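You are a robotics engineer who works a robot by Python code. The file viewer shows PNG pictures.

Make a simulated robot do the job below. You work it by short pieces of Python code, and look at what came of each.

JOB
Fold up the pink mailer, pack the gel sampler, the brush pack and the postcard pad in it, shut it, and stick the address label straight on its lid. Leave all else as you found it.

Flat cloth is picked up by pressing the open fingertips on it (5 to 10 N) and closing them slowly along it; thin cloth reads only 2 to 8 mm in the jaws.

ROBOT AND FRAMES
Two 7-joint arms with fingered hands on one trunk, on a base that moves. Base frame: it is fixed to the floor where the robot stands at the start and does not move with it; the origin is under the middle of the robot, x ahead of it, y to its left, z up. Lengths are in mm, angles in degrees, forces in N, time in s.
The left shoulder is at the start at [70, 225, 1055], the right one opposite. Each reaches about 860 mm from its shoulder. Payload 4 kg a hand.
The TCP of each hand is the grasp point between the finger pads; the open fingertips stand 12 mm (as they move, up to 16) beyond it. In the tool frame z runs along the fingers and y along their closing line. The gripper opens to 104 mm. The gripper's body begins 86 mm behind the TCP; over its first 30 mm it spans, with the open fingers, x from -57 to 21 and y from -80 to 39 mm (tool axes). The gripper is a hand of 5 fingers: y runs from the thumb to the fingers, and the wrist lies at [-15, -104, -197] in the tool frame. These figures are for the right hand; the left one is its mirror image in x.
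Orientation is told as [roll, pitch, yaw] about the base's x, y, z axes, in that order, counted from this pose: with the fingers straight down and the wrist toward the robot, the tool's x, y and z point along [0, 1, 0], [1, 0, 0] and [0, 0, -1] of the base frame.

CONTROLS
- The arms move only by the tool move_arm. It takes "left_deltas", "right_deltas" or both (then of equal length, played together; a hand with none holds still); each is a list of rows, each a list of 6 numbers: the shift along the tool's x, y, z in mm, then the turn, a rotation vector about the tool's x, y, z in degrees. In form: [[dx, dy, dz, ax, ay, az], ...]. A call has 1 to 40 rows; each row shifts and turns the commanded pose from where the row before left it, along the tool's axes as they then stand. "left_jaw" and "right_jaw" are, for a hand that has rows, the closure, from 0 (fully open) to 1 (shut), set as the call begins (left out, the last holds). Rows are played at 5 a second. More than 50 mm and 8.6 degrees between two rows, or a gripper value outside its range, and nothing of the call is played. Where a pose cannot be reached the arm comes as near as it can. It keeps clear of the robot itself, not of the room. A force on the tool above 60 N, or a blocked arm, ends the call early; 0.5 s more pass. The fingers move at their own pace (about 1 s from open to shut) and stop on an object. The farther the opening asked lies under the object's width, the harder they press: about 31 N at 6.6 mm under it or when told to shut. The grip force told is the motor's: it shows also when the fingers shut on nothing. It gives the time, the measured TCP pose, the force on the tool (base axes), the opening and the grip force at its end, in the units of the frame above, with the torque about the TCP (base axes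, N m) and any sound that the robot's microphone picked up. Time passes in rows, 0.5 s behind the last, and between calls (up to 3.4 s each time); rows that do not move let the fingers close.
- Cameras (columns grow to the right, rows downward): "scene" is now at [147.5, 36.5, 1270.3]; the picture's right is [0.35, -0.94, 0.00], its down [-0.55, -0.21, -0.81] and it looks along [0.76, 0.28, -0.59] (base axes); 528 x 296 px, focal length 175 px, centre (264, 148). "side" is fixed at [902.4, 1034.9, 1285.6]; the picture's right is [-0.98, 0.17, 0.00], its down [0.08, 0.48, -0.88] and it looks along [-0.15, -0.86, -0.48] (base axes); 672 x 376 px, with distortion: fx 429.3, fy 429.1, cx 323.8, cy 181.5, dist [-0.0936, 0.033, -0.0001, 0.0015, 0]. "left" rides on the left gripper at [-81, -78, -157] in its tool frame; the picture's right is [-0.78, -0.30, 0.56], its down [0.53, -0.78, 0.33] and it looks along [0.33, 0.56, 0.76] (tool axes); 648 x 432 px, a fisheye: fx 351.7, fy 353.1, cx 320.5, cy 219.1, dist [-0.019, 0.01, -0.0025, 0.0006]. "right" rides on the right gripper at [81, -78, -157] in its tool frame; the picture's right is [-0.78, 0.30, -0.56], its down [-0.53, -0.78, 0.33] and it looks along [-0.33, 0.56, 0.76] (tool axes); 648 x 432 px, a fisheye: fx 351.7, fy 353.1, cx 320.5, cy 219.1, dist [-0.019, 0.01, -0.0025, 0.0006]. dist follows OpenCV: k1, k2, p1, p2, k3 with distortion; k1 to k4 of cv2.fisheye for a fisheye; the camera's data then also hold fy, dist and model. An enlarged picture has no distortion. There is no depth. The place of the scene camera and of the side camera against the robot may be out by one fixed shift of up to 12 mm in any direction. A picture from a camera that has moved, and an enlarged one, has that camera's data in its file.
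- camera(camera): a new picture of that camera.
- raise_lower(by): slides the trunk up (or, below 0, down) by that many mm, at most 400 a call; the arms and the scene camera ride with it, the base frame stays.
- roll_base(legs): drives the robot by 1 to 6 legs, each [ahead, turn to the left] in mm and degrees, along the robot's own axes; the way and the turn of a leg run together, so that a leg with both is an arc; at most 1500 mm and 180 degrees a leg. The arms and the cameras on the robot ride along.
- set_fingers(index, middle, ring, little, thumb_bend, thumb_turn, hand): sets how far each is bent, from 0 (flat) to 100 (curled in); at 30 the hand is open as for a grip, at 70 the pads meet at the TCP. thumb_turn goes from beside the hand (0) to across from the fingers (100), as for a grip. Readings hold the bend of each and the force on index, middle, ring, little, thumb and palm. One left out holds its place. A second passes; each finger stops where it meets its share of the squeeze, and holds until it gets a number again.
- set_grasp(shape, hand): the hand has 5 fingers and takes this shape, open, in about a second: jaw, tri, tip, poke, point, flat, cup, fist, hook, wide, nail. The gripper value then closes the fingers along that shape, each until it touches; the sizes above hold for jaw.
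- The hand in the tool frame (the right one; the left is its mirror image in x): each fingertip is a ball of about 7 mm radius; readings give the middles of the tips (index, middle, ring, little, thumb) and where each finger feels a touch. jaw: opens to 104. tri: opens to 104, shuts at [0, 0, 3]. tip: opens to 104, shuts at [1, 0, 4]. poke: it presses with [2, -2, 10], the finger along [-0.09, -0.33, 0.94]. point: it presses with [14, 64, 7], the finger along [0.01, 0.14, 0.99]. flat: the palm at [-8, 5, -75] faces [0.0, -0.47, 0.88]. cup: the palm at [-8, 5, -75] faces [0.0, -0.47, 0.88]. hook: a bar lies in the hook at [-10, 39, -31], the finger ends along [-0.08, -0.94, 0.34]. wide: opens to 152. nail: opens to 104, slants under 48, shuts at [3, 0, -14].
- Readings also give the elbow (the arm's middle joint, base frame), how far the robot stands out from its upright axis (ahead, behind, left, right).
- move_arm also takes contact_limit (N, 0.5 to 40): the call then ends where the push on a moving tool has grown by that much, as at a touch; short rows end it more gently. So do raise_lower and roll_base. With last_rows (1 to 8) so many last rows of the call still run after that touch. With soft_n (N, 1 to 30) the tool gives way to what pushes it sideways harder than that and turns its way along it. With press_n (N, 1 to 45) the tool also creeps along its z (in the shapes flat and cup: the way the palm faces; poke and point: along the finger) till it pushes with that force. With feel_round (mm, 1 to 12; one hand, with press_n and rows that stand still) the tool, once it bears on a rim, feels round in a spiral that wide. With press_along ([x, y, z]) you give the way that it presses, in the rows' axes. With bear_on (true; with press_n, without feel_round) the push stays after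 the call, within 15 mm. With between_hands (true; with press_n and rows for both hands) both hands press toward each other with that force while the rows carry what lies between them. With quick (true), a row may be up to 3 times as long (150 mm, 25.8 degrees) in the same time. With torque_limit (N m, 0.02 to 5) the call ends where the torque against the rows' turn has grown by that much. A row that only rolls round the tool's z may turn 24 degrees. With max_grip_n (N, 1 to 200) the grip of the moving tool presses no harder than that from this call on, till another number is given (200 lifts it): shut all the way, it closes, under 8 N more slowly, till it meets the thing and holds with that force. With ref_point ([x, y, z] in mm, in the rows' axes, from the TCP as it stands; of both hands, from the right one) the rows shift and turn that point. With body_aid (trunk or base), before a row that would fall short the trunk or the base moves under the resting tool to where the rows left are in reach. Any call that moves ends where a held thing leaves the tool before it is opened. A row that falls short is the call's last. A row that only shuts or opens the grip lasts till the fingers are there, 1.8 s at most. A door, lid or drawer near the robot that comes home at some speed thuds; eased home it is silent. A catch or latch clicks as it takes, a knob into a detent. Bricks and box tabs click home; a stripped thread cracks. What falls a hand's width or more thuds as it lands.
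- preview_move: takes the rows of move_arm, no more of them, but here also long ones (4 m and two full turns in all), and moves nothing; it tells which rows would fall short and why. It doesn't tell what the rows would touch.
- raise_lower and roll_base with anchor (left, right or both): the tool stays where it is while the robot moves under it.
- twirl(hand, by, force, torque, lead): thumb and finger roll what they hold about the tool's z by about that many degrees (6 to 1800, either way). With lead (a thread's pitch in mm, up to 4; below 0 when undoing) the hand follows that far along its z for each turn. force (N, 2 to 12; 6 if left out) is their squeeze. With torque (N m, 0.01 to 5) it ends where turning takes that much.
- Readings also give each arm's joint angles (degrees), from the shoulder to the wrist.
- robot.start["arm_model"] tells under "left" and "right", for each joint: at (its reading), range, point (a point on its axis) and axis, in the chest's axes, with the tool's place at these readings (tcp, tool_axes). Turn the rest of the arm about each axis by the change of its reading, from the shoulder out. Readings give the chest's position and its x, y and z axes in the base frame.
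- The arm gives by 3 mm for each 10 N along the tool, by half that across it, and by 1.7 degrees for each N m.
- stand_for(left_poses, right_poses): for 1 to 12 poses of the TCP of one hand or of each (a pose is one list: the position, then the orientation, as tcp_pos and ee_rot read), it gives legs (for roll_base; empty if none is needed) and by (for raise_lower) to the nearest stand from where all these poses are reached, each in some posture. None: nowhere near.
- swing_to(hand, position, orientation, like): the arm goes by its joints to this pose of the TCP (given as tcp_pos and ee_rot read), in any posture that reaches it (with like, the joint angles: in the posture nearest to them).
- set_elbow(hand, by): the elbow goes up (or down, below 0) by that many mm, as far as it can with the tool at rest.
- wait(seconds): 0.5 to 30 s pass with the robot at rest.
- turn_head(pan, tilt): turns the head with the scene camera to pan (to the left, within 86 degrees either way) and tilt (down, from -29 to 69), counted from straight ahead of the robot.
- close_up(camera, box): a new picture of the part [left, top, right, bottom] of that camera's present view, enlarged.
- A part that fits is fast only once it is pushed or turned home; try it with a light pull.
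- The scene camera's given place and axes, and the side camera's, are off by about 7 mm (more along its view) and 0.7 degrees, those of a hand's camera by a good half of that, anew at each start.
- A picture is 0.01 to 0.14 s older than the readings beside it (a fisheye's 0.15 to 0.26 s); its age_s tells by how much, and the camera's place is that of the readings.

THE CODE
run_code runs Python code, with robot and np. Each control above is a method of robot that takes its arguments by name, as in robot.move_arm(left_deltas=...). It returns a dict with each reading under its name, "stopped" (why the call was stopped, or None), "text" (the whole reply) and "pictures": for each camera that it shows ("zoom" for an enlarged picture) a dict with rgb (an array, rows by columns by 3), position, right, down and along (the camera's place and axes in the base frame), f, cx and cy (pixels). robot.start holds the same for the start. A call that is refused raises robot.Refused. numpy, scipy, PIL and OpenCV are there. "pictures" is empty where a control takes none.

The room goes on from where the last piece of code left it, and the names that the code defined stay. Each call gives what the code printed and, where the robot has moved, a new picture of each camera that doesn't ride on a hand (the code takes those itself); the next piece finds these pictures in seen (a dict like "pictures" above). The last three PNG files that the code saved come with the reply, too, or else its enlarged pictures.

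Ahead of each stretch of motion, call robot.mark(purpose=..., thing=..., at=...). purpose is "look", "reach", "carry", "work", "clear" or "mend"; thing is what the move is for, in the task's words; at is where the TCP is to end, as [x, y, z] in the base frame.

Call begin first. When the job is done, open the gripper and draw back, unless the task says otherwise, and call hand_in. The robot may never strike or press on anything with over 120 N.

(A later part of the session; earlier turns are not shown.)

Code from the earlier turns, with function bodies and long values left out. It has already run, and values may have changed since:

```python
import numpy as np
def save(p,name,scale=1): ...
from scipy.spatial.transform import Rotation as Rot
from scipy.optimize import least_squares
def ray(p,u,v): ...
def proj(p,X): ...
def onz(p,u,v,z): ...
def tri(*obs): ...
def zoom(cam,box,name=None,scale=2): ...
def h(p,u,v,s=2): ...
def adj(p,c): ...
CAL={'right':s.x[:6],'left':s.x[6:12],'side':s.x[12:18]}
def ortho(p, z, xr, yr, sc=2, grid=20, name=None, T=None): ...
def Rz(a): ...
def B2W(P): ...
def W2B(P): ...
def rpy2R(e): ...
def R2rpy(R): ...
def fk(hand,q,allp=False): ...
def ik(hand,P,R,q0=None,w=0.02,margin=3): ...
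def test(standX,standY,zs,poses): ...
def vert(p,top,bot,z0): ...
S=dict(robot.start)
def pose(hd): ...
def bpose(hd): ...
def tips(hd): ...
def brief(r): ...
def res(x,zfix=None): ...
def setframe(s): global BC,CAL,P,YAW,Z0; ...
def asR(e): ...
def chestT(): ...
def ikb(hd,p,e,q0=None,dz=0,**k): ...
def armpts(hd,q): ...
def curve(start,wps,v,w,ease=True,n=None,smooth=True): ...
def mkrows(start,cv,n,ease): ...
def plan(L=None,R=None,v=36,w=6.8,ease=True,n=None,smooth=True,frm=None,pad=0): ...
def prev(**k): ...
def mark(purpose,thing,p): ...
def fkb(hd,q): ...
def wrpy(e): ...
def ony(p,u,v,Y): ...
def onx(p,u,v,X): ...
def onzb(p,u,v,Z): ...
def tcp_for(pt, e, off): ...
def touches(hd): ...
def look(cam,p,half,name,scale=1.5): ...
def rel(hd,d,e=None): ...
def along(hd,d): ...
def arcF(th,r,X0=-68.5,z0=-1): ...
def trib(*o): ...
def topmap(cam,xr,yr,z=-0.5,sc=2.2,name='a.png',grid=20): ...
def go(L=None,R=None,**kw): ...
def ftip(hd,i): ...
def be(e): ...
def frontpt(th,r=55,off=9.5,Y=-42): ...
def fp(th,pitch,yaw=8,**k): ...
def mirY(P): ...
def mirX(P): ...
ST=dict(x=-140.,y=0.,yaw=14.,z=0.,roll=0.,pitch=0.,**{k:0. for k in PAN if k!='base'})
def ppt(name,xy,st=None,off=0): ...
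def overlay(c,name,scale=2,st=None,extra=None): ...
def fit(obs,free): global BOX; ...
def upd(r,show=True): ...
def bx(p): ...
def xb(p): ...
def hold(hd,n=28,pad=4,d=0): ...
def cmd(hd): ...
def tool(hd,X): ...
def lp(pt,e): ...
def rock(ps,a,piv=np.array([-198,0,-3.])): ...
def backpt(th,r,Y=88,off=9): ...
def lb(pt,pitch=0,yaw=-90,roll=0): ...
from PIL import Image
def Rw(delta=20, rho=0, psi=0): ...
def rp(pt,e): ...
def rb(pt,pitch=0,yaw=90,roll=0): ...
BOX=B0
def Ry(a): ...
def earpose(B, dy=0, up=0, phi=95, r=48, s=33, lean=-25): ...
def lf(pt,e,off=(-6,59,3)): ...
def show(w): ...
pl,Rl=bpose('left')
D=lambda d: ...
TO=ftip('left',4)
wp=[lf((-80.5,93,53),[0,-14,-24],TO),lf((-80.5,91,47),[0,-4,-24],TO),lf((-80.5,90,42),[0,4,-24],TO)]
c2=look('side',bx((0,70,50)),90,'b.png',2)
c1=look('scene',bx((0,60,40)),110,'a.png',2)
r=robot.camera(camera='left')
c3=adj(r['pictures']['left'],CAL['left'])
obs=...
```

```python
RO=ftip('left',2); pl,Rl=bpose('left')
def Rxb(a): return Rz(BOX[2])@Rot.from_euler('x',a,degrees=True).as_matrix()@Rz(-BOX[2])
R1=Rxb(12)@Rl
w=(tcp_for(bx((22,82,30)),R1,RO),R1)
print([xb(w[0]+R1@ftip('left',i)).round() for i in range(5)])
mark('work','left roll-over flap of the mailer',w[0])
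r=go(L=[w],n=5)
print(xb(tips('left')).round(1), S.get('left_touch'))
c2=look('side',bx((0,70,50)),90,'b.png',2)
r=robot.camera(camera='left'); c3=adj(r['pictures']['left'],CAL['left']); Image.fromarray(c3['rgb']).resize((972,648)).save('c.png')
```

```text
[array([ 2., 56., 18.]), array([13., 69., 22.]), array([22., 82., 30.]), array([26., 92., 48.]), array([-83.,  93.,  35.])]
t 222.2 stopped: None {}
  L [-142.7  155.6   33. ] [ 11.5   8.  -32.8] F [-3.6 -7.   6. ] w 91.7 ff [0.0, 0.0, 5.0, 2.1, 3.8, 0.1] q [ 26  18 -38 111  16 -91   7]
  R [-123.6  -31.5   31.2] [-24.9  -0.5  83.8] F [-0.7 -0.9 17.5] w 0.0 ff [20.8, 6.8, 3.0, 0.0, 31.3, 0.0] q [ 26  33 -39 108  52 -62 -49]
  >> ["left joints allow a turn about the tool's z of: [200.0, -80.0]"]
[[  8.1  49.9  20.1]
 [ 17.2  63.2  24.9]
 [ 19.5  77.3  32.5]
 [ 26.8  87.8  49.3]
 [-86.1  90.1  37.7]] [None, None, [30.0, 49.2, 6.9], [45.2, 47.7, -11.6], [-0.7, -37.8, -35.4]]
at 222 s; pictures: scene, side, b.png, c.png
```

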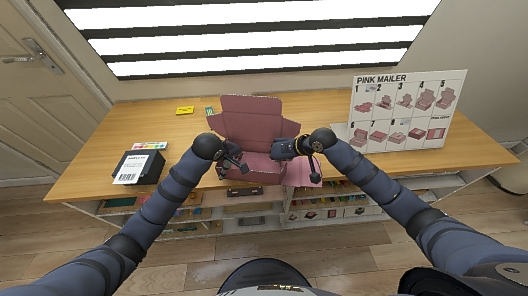

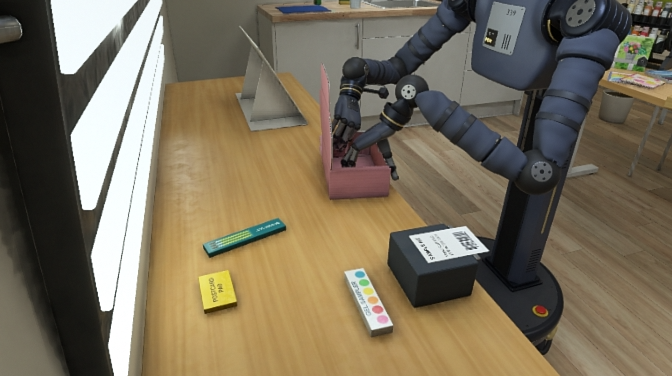

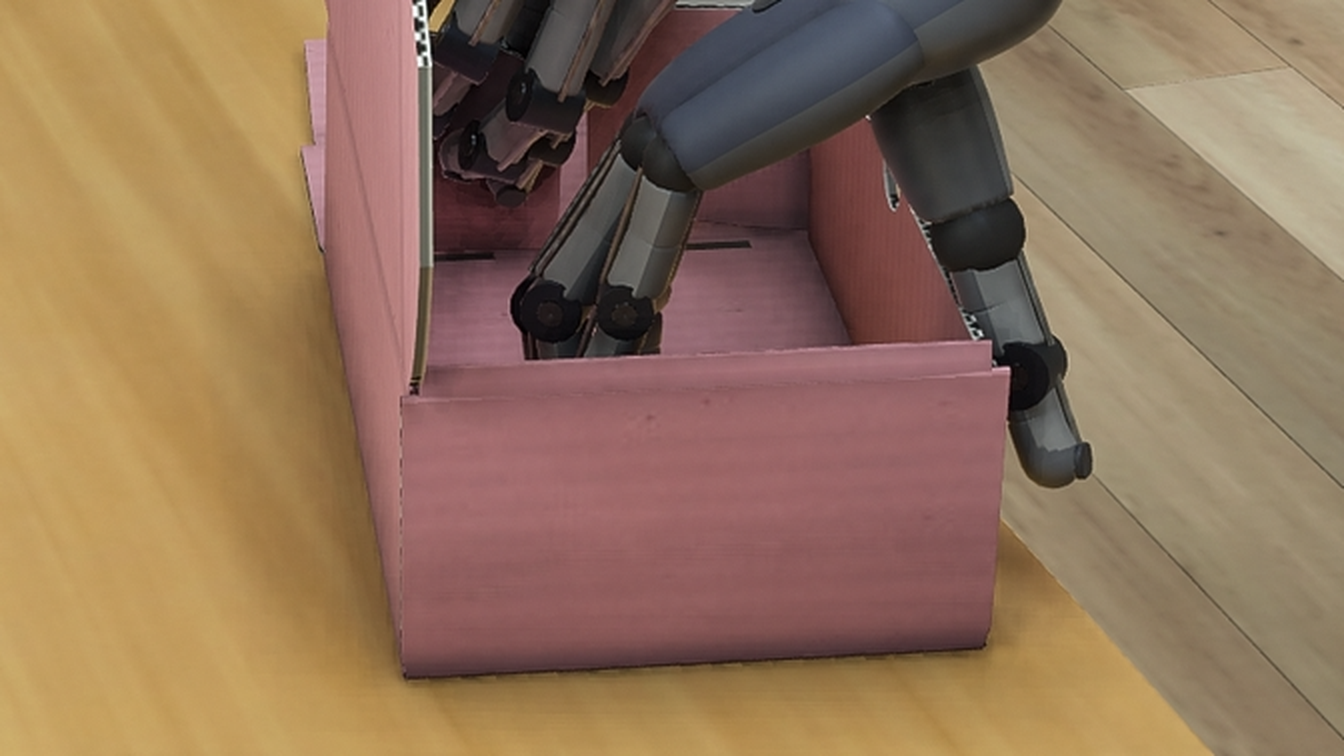

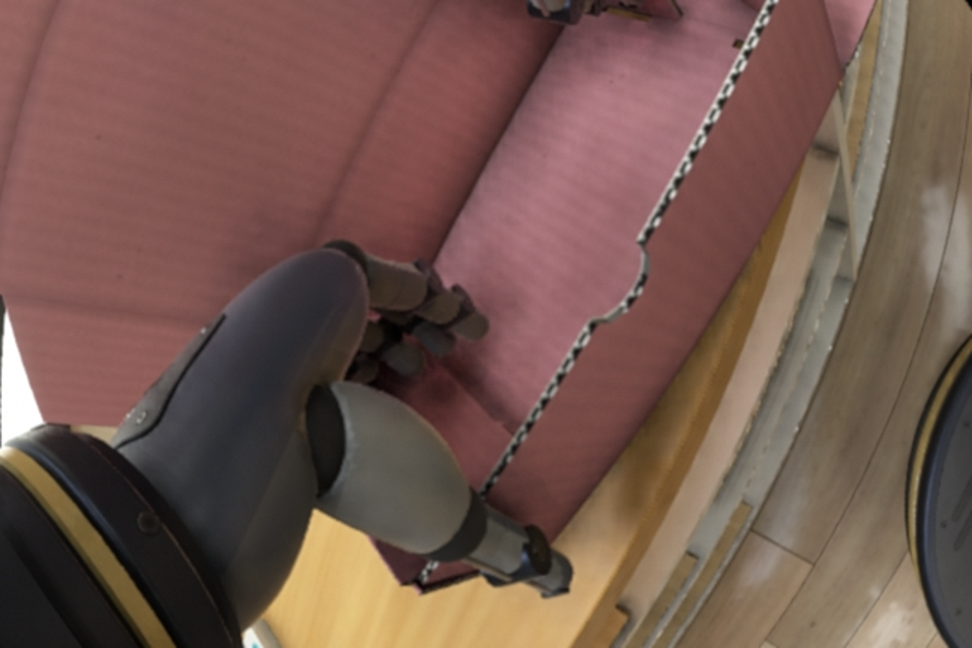

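```python
RO=ftip('left',2); print(RO)
def lr(pt,roll,pitch,yaw):
    Rr=Rxb(roll)@be([0,pitch,yaw]); return (tcp_for(bx(pt),Rr,RO),Rr)
wp=[lr((9,79,31),10,1,-25),lr((7,80,31),7,-3,-46),lr((13,80,31),2,-1,-70),lr((22,80,31),0,0,-90)]
for w in wp: print([xb(w[0]+w[1]@ftip('left',i)).round().tolist() for i in range(5)])
prev(L=wp,w=6)
mark('work','left roll-over flap of the mailer',wp[-1][0])
r=go(L=wp,w=6)
print(xb(tips('left')).round(1), S.get('left_touch'))
c2=look('side',bx((0,70,50)),100,'b.png',2)
c1=look('scene',bx((0,50,40)),130,'a.png',2)
```

```text
[26.1 47.3 -0.9]
[[-4.0, 52.0, 20.0], [6.0, 65.0, 24.0], [9.0, 79.0, 31.0], [16.0, 90.0, 47.0], [-96.0, 98.0, 32.0]]
[[-15.0, 58.0, 22.0], [-1.0, 67.0, 25.0], [7.0, 80.0, 31.0], [18.0, 89.0, 47.0], [-84.0, 136.0, 29.0]]
[[-16.0, 69.0, 24.0], [0.0, 71.0, 27.0], [13.0, 80.0, 31.0], [28.0, 85.0, 45.0], [-48.0, 167.0, 28.0]]
[[-9.0, 79.0, 25.0], [7.0, 76.0, 27.0], [22.0, 80.0, 31.0], [38.0, 79.0, 45.0], [-5.0, 183.0, 27.0]]
12 rows: every row is in reach
left fingertips at the last pose, as now bent (base frame): [[665.0, 168.0, 782.0], [682.0, 164.0, 783.0], [697.0, 167.0, 787.0], [712.0, 166.0, 802.0], [676.0, 272.0, 784.0]]
t 223.4 stopped: stopped in row 4 (left hand): the held thing left the tool; the commanded pose is now the measured one {}
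  L [-150.9  166.    28.5] [  8.9   4.9 -39.5] F [-1.1 -1.3 -0.7] w 97.2 ff [0.1, 0.0, 0.8, 0.4, 0.7, 0.1] q [ 22  23 -35 114  24 -84   1]
  R [-124.2  -28.9   30.1] [-24.8  -0.6  83.9] F [ 0.1  0.4 17.1] w 0.0 ff [20.4, 7.1, 3.7, 0.1, 30.8, 0.0] q [ 26  33 -39 108  52 -62 -49]
  >> ["left joints allow a turn about the tool's z of: [200.0, -90.0]", 'stopped in row 4 (left hand): the held thing left the tool; the commanded pose is now the measured one']
t 226.1 stopped: None {}
  L [-100.4  205.9   30.2] [  -0.4   -0.2 -101.9] F [-1.3 -0.7  0.6] w 97.0 ff [1.8, 0.1, 0.0, 0.1, 0.1, 0.1] q [ 43  26 -36  76  78 -91 -73]
  R [-124.2  -28.8   30. ] [-24.8  -0.6  83.9] F [-0.7  1.  17.1] w 0.0 ff [20.3, 7.1, 3.8, 0.1, 30.7, 0.0] q [ 26  33 -39 108  52 -62 -49]
  >> ["left joints allow a turn about the tool's z of: [110.0, -170.0]"]
[[ -8.7  70.3  27.6]
 [  7.4  69.4  26.6]
 [ 25.   69.5  30.7]
 [ 39.6  71.8  49.2]
 [ -2.6 187.5  29.1]] [[-6.1, 53.0, 6.1], None, None, None, None]
at 227 s; pictures: scene, side, b.png, a.png
```

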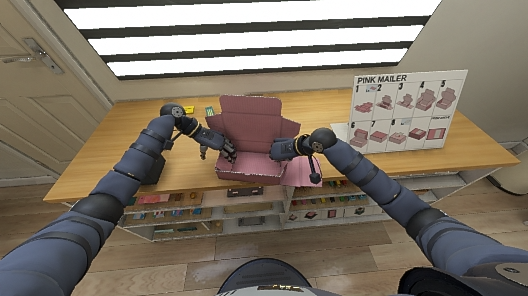

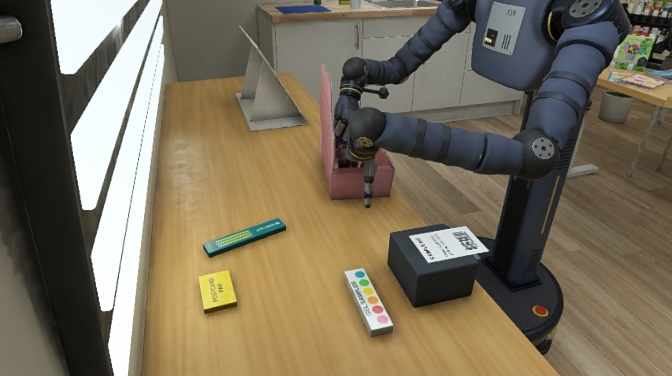

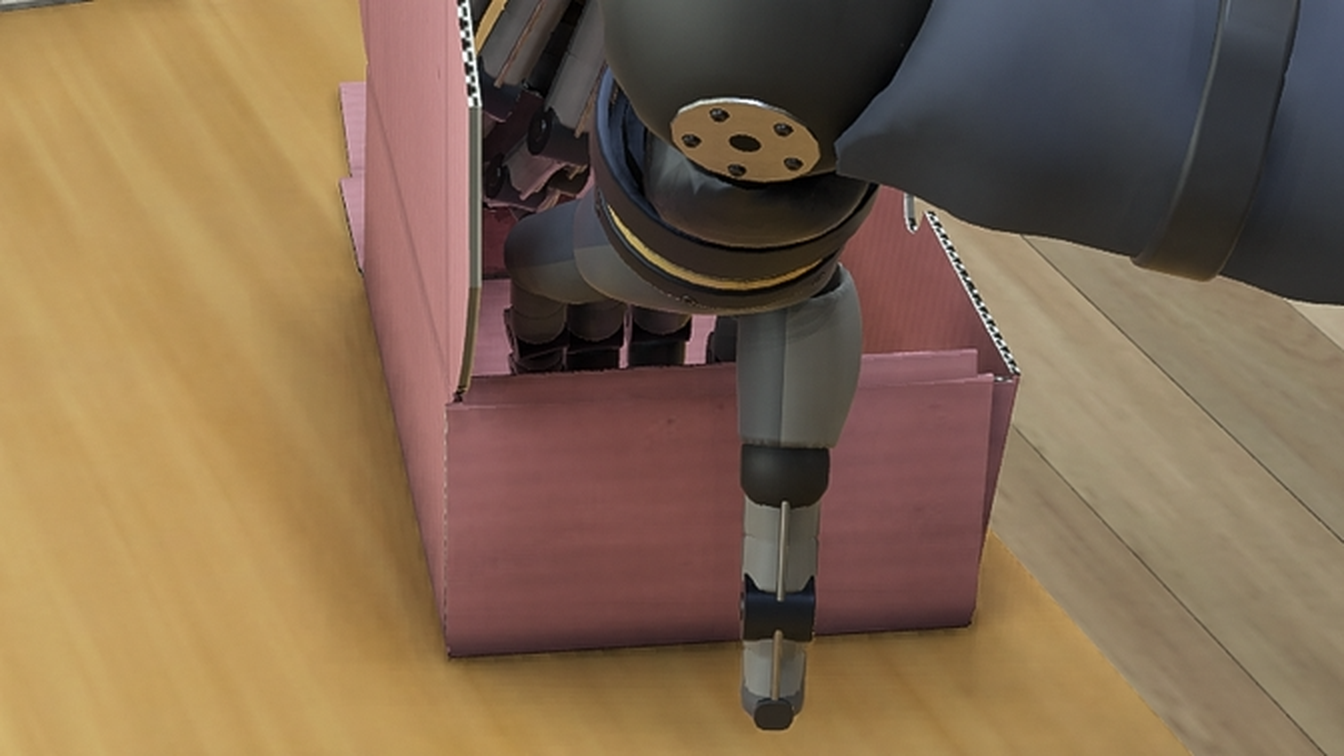

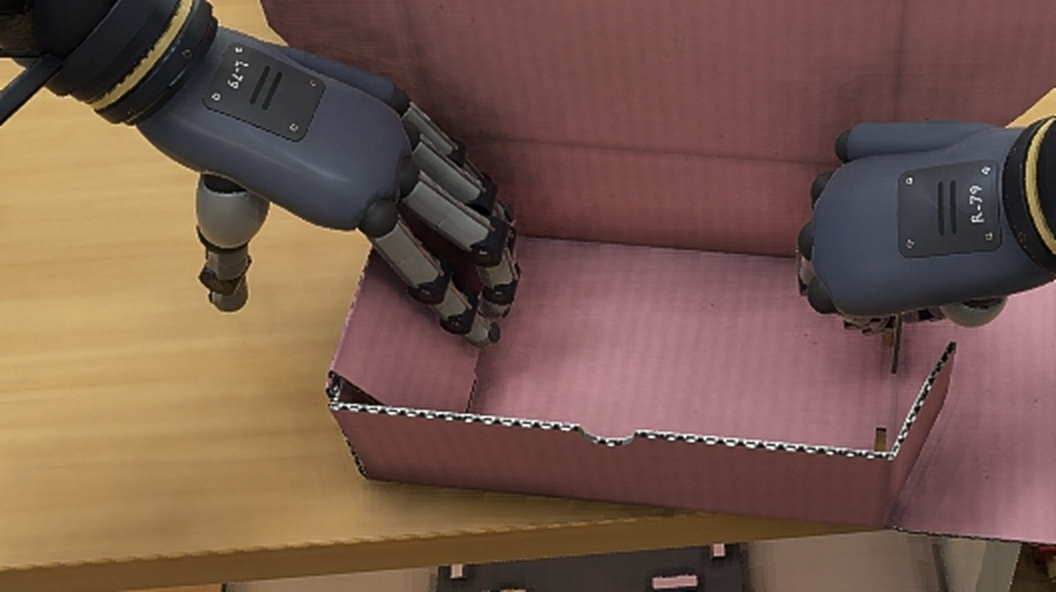

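```python
pl,Rl=bpose('left'); print(xb(pl), S['left_bend'])
tg=(bx((-2,114,29)),be([0,0,-90]))
mark('work','left roll-over flap of the mailer',tg[0])
r=robot.set_fingers(index=41,middle=44,ring=44,little=40,thumb_bend=66,hand='left'); upd(r)
print(xb(tips('left')).round(1),S['left_bend'])
c1=look('scene',bx((0,50,40)),130,'a.png',2)
```

```text
[ -2.87 128.58  30.22] [30.0, 30.0, 30.0, 31.0, 34.0, 97.0]
t 228.6 stopped: None {}
  L [-102.3  202.6   30.2] [  -0.3   -0.3 -102.1] F [-1.2 -9.4 -1.1] w 57.0 ff [0.0, 5.6, 3.1, 0.1, 0.0, 0.0] q [ 43  25 -36  76  78 -91 -73]
  R [-124.5  -28.5   29.6] [-25.1  -0.6  84.2] F [-0.7  4.7 17.2] w 0.0 ff [18.2, 8.3, 6.8, 0.8, 30.1, 0.0] q [ 26  33 -39 108  52 -62 -50]
[[-10.   66.7  27.6]
 [  6.6  87.4  25.7]
 [ 23.8  88.3  29.1]
 [ 39.   76.7  44.4]
 [ -9.4 139.2  26.6]] [31.0, 46.0, 47.0, 41.0, 67.0, 98.0]
at 229 s; pictures: scene, side, a.png
```

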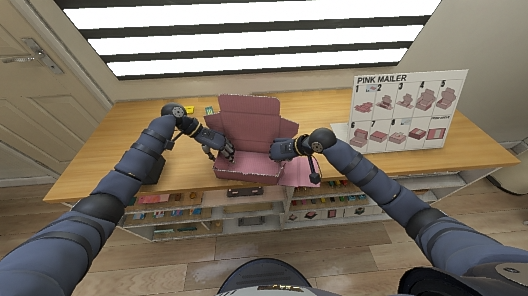

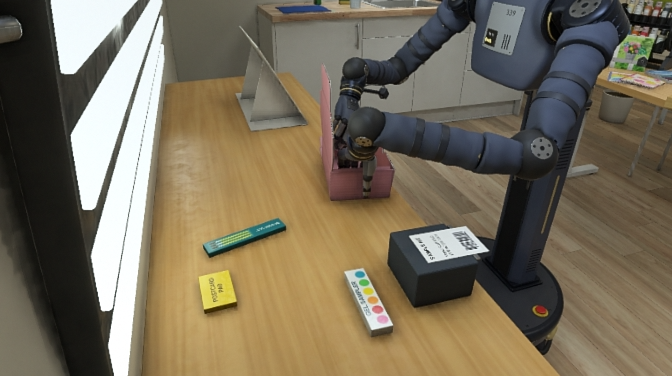

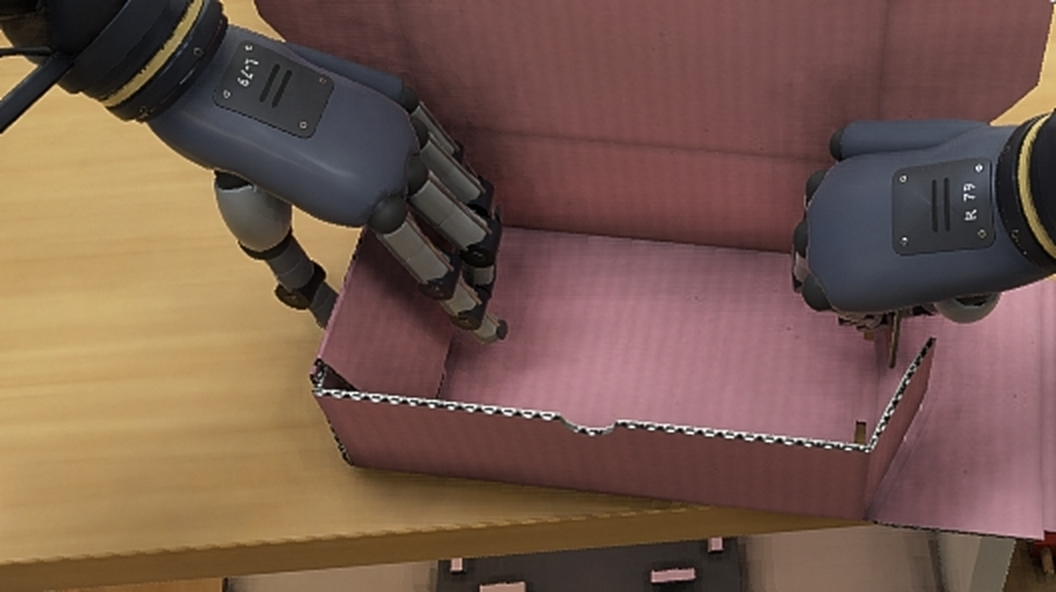

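```python
pl,Rl=bpose('left')
tg=(pl+D([0,-11,1]),Rl)
r=go(L=[tg],n=3,pad=5,left_jaw=1.0)
print(r['text'][-600:])
print(xb(tips('left')).round(1),S['left_bend'])
c2=look('side',bx((0,70,50)),100,'b.png',2)
c1=look('scene',bx((0,70,40)),100,'a.png',2)
```

```text
t 230.4 stopped: None {}
  L [-104.   199.5   29.2] [  -0.5    0.1 -101.7] F [0.7 7.  0.3] w 45.2 ff [7.0, 6.0, 0.0, 0.1, 21.0, 0.0] q [ 43  25 -37  76  77 -91 -71]
  R [-123.7  -28.6   31.4] [-25.   -0.3  84. ] F [ 1.1 -0.3 17.1] w 0.0 ff [19.9, 8.0, 4.4, 0.0, 31.8, 0.0] q [ 26  33 -39 108  52 -62 -49]
  >> ["left joints allow a turn about the tool's z of: [110.0, -170.0]"]
.4, -1.1, -0.2], [-42.0, 1.0, -13.4], [-0.3, -10.3, 2.5]]
right_touch: [[6.0, -3.8, 3.1], [-6.9, -4.1, 2.5], [-27.3, -5.9, -0.5], -, [-0.5, -7.1, 1.9]]
right_joint angles: [26.3, 33.3, -39.2, 108.2, 51.9, -62.2, -49.4]
right_elbow: [420.2, -362.9, 908.1]
left joints allow a turn about the tool's z of: [110.0, -170.0]
trunk travel left (down, up): [-651.0, 289.0]
robot x, y, heading: [161.7, 2.4, 7.6]
stands out: [624.0, 270.0, 433.0, 473.0]
chest position: [159.5, 3.8, 1155.6]
chest axes: [[0.9915, 0.1302, 0.0016], [-0.1302, 0.9915, -0.0013], [-0.0017, 0.001, 1.0]]
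head pan, tilt: [-5.0, 49.9]
[[-11.2  82.   22.5]
 [  6.4  84.8  26.4]
 [ 22.   80.1  29. ]
 [ 38.5  76.9  41.8]
 [ -6.  119.9  31.4]] [41.0, 47.0, 44.0, 43.0, 74.0, 100.0]
at 230 s; pictures: scene, side, b.png, a.png
```

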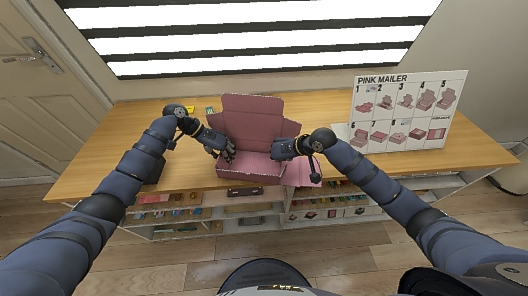

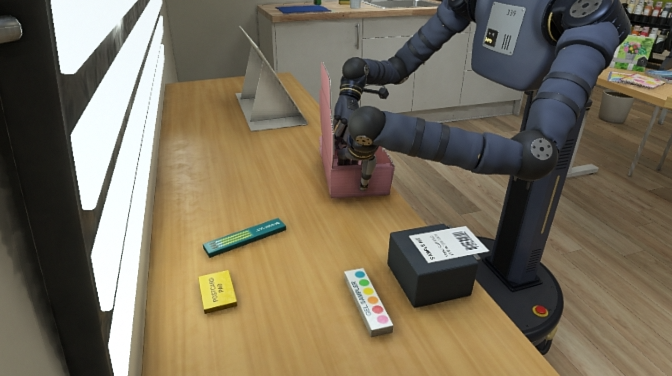

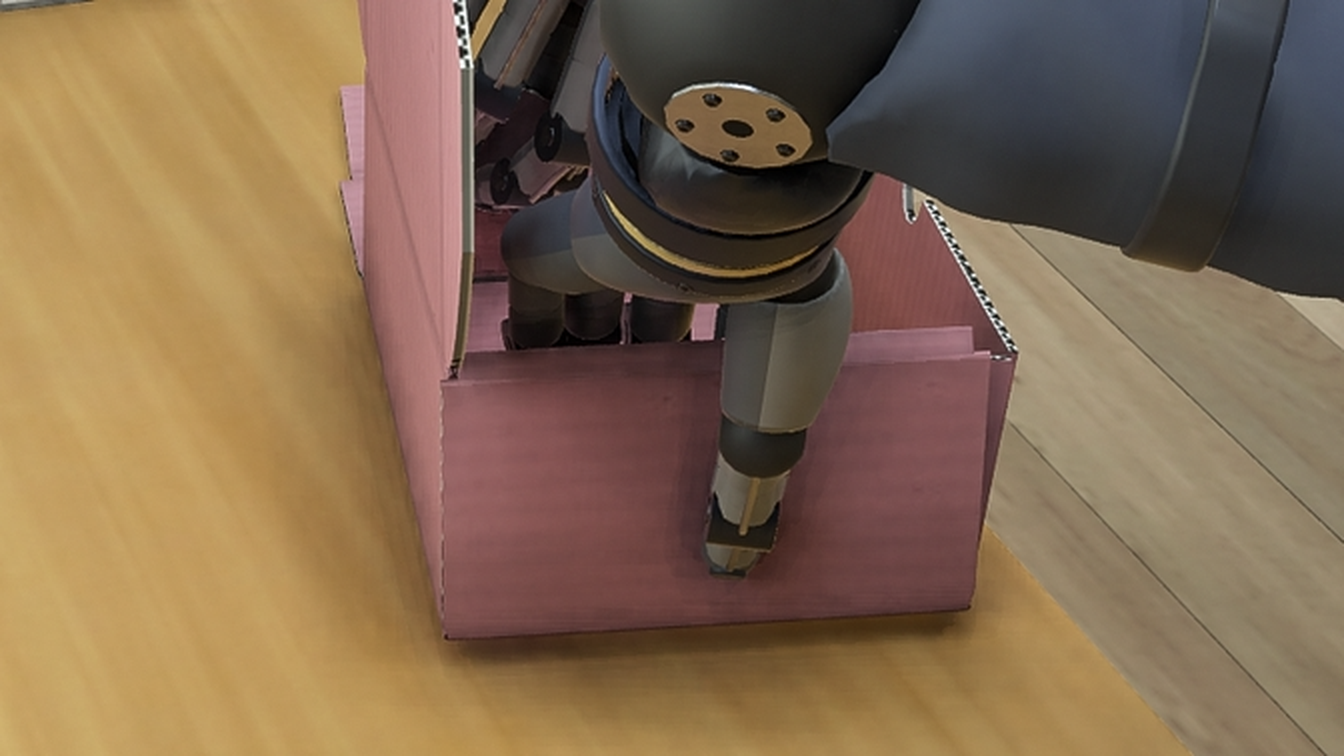

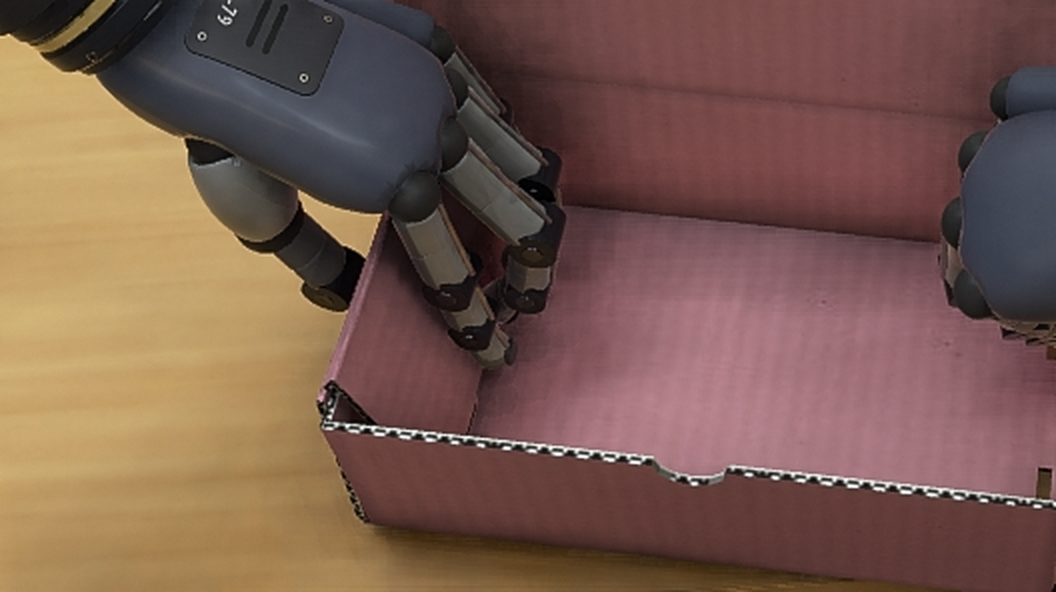

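```python
c3=look('left',bx((-55,105,55)),45,'c.png',1.5)
c1=look('scene',bx((-62,105,62)),32,'a.png',2)
c2=look('side',bx((-60,105,68)),25,'b.png',2)
print(S.get('left_touch'),S['left_grasp_force'],S['left_finger forces'])
```

```text
[[-6.1, 34.0, 8.8], [11.9, 33.4, 4.7], None, None, [-1.1, 6.4, -1.5]] 31.0 [7.0, 6.0, 0.0, 0.1, 21.0, 0.0]
at 230 s; pictures: c.png, a.png, b.png
```

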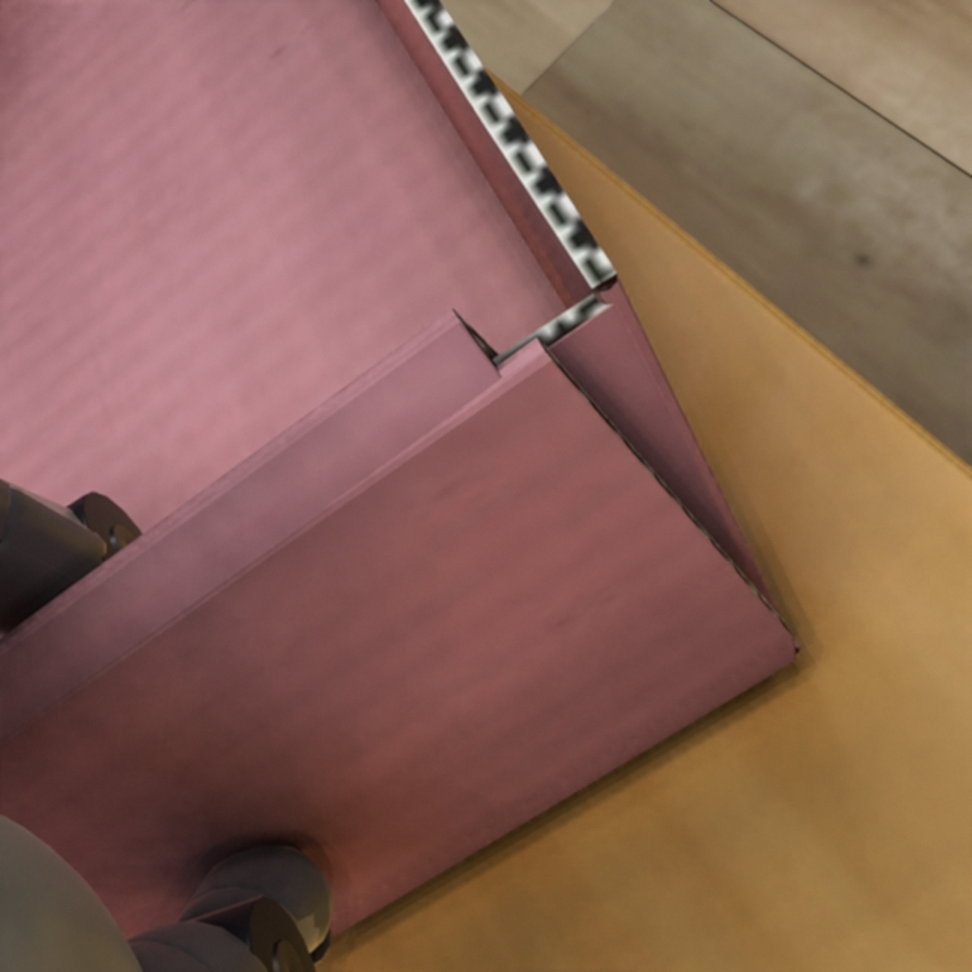

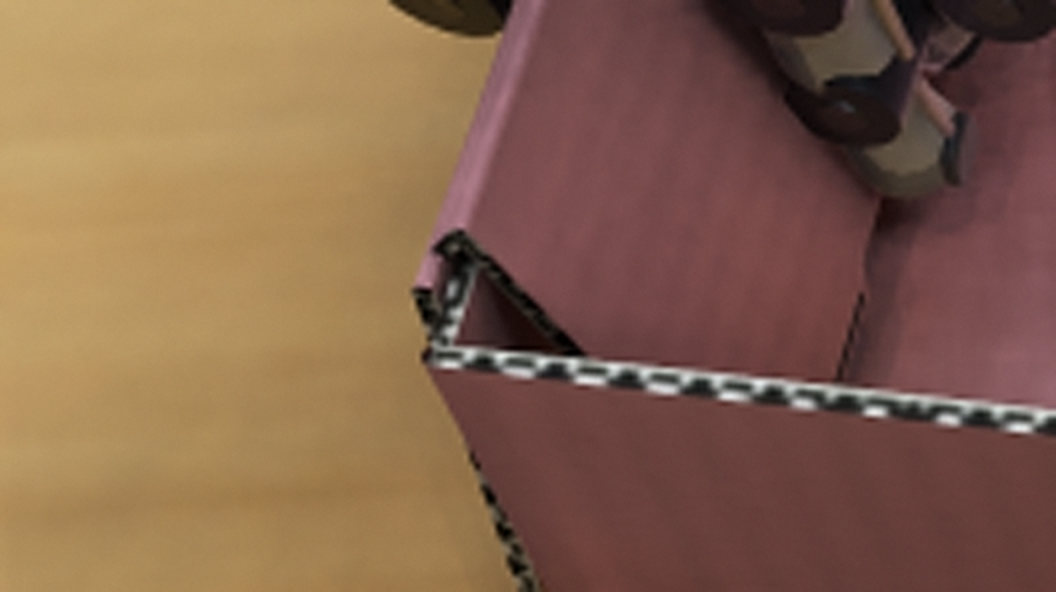

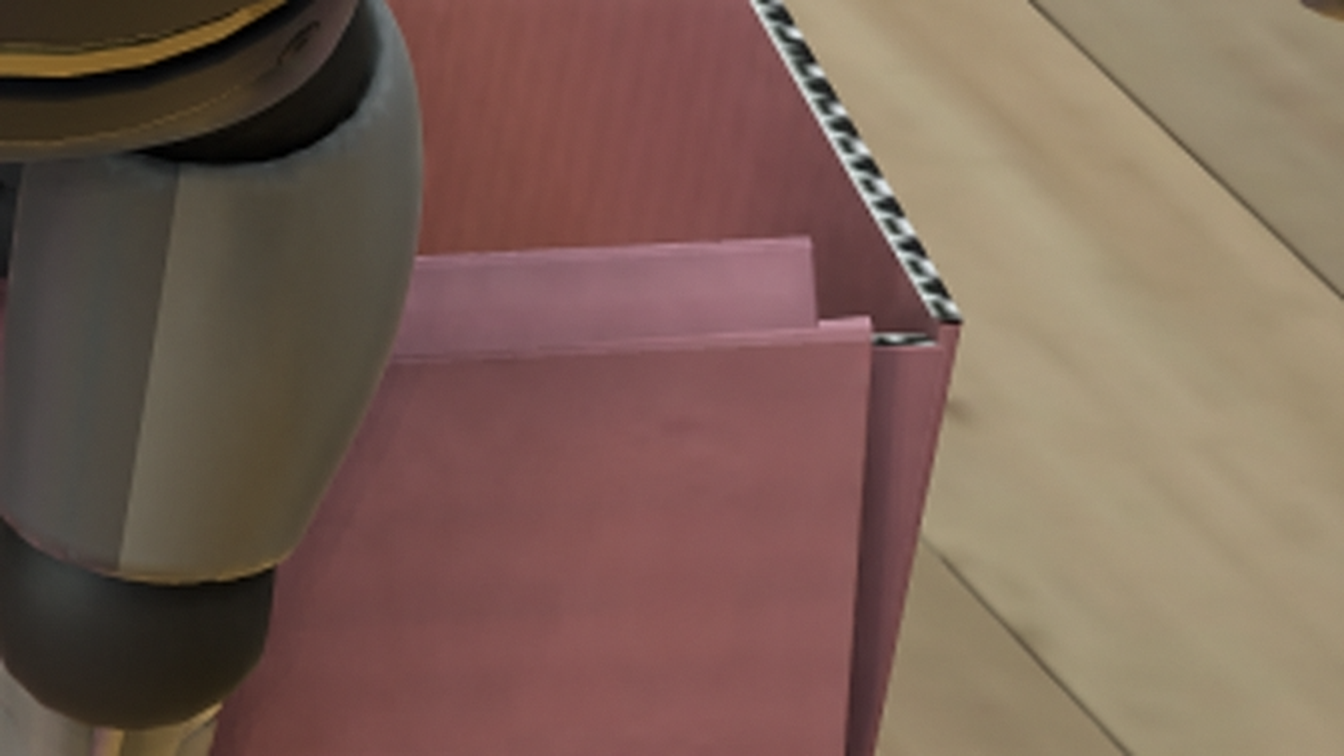

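```python
c4=look('right',bx((10,90,30)),70,'c.png',1.5)
c1=look('scene',bx((10,85,15)),45,'a.png',2)
c2=look('side',bx((62,105,68)),25,'b.png',2)
```

```text
at 230 s; pictures: c.png, a.png, b.png
```

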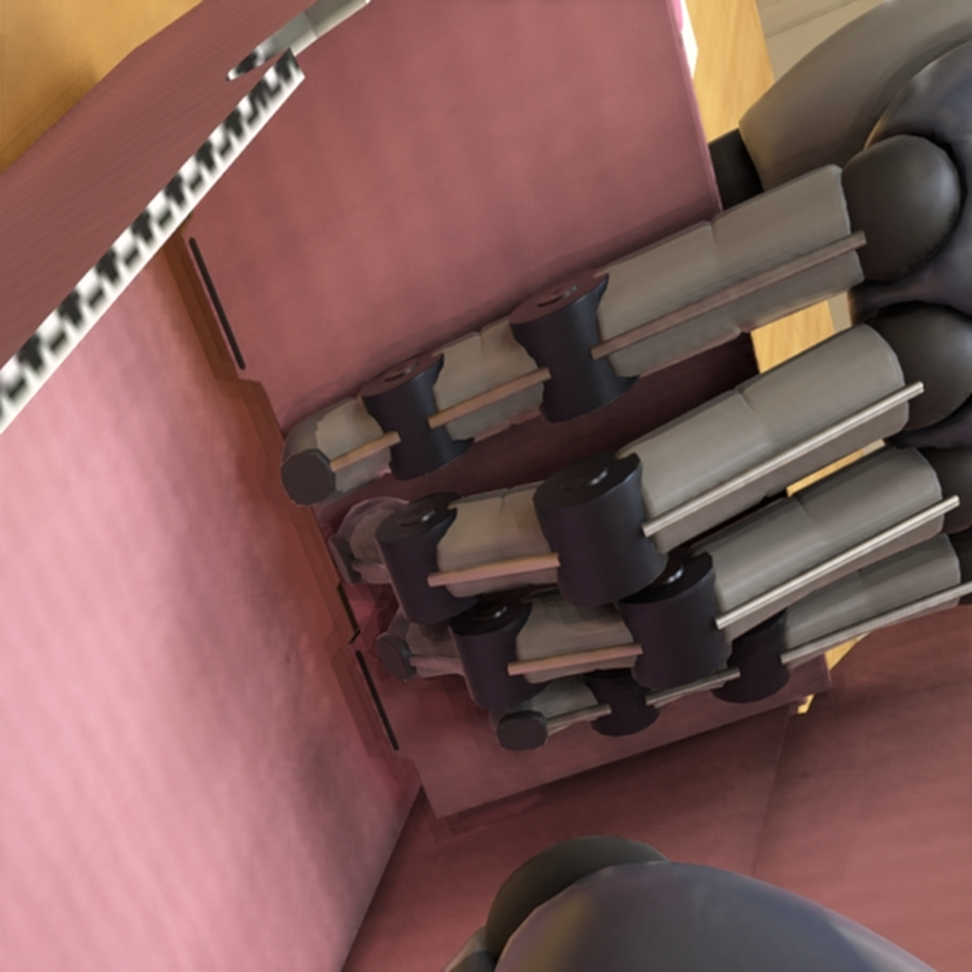

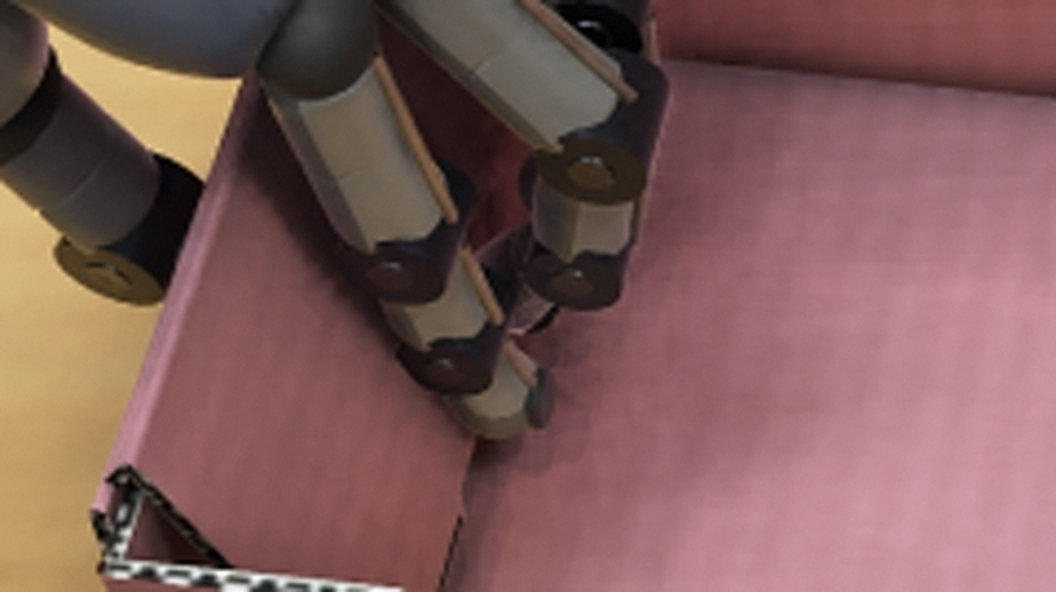

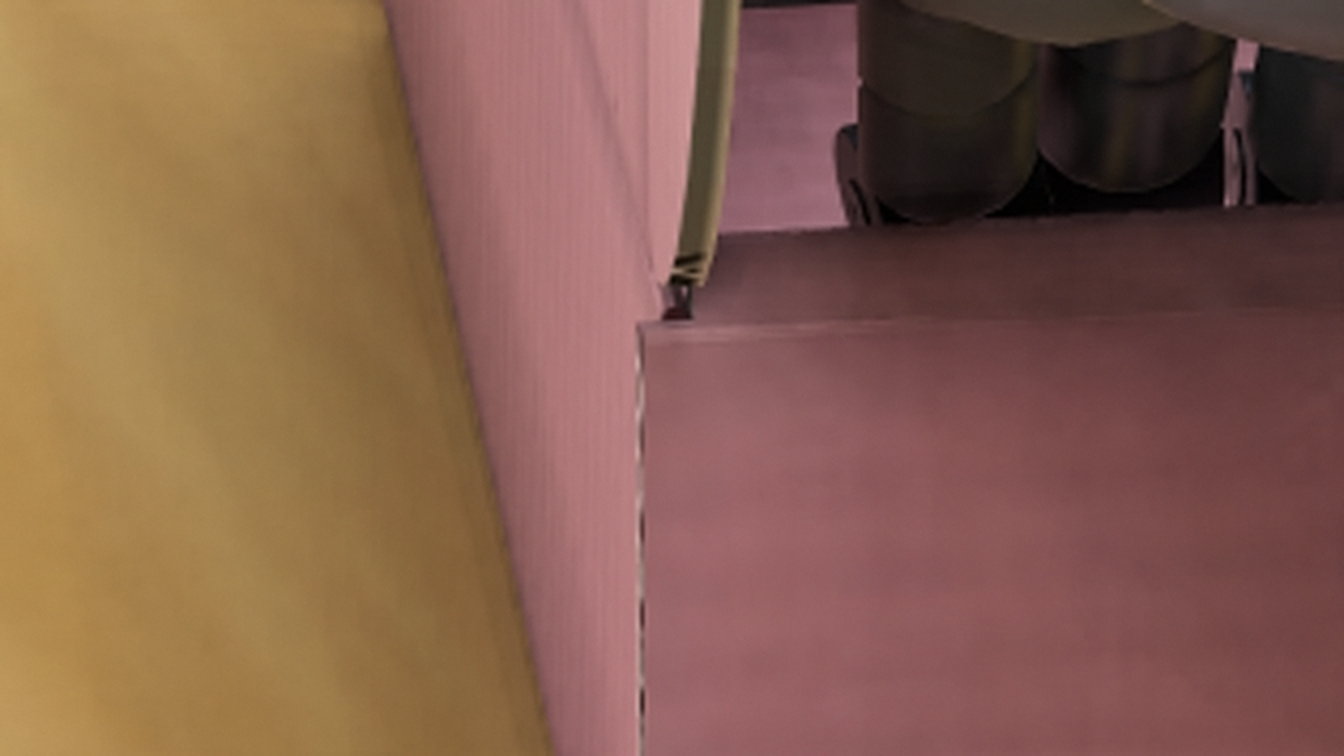

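```python
pr,Rr_=bpose('right')
w1=(pr-Rr_[:,2]*62+D([-4,-4,6]),Rr_)
w2=(pr+D([-75,40,105]),be([-8,0,55]))
mark('clear','rear right ear of the mailer',w2[0])
r=robot.move_arm(right_deltas=[[0,0,-3,0,0,0],[0,0,-3,0,0,0]],right_jaw=0.6); upd(r)
r=go(R=[w1,w2])
r=robot.set_grasp(shape='point',hand='right'); upd(r)
print(S['right_fingertips'], xb(tips('left')).round(1))
c2=look('side',bx((0,60,50)),110,'b.png',2)
c1=look('scene',bx((0,20,40)),160,'a.png',2)
```

```text
t 232.0 stopped: None {}
  L [-102.4  194.3   29.1] [  -0.5    0.1 -101.8] F [-1.   1.   0.2] w 42.6 ff [8.1, 6.2, 0.0, 0.1, 16.0, 0.1] q [ 43  25 -37  77  77 -91 -71]
  R [-127.7  -31.1   27.8] [-24.5  -0.2  84. ] F [0.4 0.4 0. ] w 44.2 ff [0.0, 0.0, 0.0, 0.1, 0.2, 0.0] q [ 26  34 -39 109  52 -62 -49]
t 234.3 stopped: None {}
  L [-102.4  194.5   28.8] [  -0.5    0.1 -101.7] F [ 0.6 -0.3 -0.7] w 41.3 ff [8.2, 6.3, 0.0, 0.0, 15.7, 0.0] q [ 43  25 -37  77  77 -91 -71]
  R [-188.2   26.6  136. ] [-7.8 -0.1 43.2] F [ 0.4 -0.2  1. ] w 41.7 ff [0.1, 0.0, 0.0, 0.0, 0.0, 0.0] q [ 32  17 -39 127  28 -99  10]
  >> ["right joints allow a turn about the tool's z of: [40.0, -210.0]"]
t 235.9 stopped: None {}
  L [-102.4  194.4   28.8] [  -0.5    0.1 -101.7] F [0.2 0.1 1. ] w 41.3 ff [7.8, 6.0, 0.0, 0.1, 15.2, 0.0] q [ 43  25 -37  77  77 -91 -71]
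  R [-188.    26.2  135.7] [-7.8 -0.  43.2] F [ 0.2 -0.7  0.1] w 0.2 ff [0.1, 0.0, 0.0, 0.0, 0.1, 0.0] q [ 32  17 -39 126  28 -99  10]
[[13.5, 64.9, -1.2], [-9.5, -6.9, -53.7], [-25.6, -10.5, -58.8], [-37.9, -9.8, -60.6], [18.3, 32.6, -27.6]] [[ -7.6  81.6  20.3]
 [  8.4  83.   25.3]
 [ 23.6  76.7  28.4]
 [ 39.1  75.5  40.9]
 [ -4.4 111.8  31.2]]
at 236 s; pictures: scene, side, b.png, a.png
```

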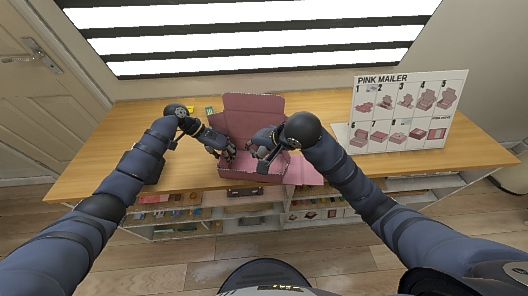

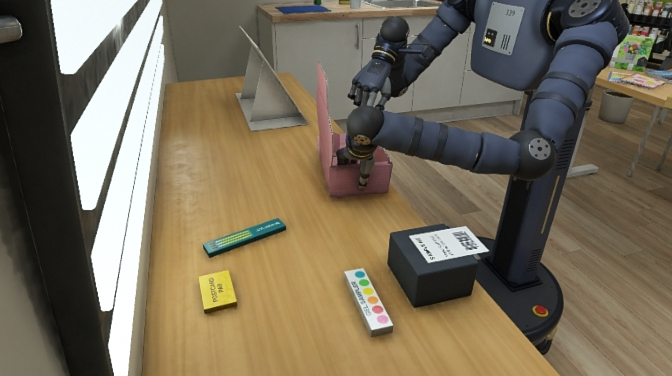

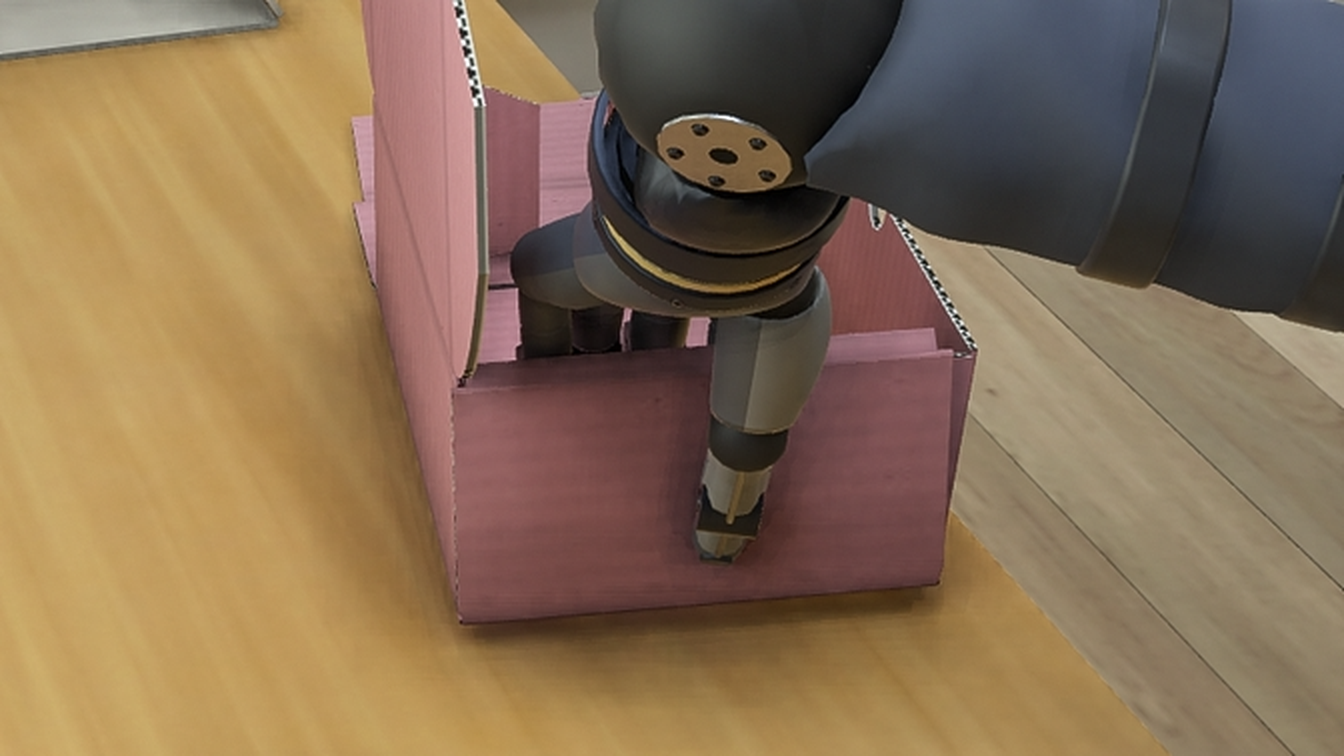

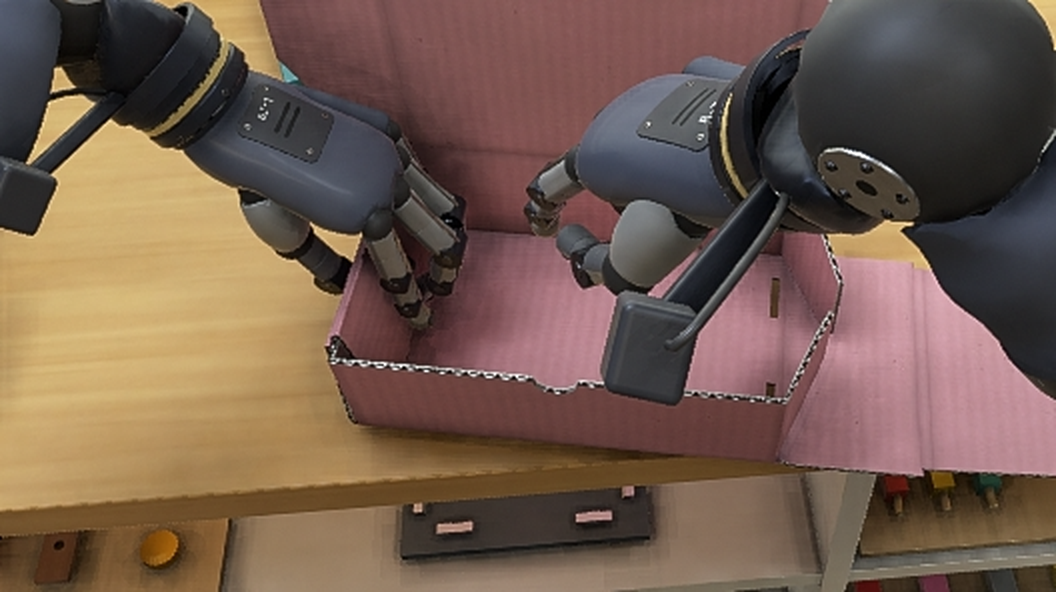

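```python
def fit2(obs,free):
    global BOX
    def f(x):
        st=dict(ST,**dict(zip(free,x))); out=[]
        for ob in obs:
            nm,xy,(c,u,v)=ob[:3]; o,d=ray(c,u,v); Q=B2W(ppt(nm,xy,st,ob[3] if len(ob)>3 else 0))-o; out+=list(Q-d*(Q@d))
        return np.array(out)
    s=least_squares(f,[ST[k] for k in free]); ST.update(zip(free,map(float,s.x))); BOX=np.array([ST['x'],ST['y'],ST['yaw']])
    print({k:round(ST[k],1) for k in free},'res',np.linalg.norm(s.fun.reshape(-1,3),axis=1).round(1))
ST.update(F=85,B=86,oL=90,sL=45,iL=122)
obs=[('oL',(70,186),h(c2,453,392),-2.5),('oL',(-70,186),h(c2,952,354),-2.5),('oL',(70,111),h(c2,460,621),-2.5),('oL',(-70,111),h(c2,940,583),-2.5),('iR',(62.5,-262.5),h(c2,352,118)),('oR',(70,-186),h(c2,354,203)),
('F',(-142,110),h(c1,331,360),-1.2),('F',(-142,-110),h(c1,786,402),-1.2),('F',(-69,110),h(c1,356,422),-2.5),('F',(-69,-110),h(c1,781,461),-2.5),('oR',(-70,-186),h(c1,923,474)),('oR',(70,-186),h(c1,913,263))]
fit2(obs,['x','y','yaw','F','oL','z','roll'])
print(xb(tips('left')).round(1)); pl,Rl=bpose('left'); print([xb(pl+Rl@np.array(t)).round(1) for t in S['left_touch'] if t is not None])
c3=look('left',bx((-50,105,60)),40,'c.png',1.5); overlay(c3,'c.png',1.5); overlay(c2,'b.png')
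```

```text
{'x': -121.0, 'y': 75.1, 'yaw': -10.2, 'F': 86.0, 'oL': 85.6, 'z': 5.2, 'roll': 1.1} res [1.3 1.4 3.  1.6 1.9 3.  0.8 0.8 3.4 4.5 2.4 0.7]
[[ -8.9  85.5  20.3]
 [  7.2  86.5  25.3]
 [ 22.3  79.8  28.4]
 [ 37.6  78.2  40.9]
 [ -4.9 115.6  31.2]]
[array([-9.3, 93.7, 37.3]), array([ 6.6, 90.9, 25.2]), array([ -4.2, 110.6,  31.1])]
at 236 s; pictures: c.png, b.png
```

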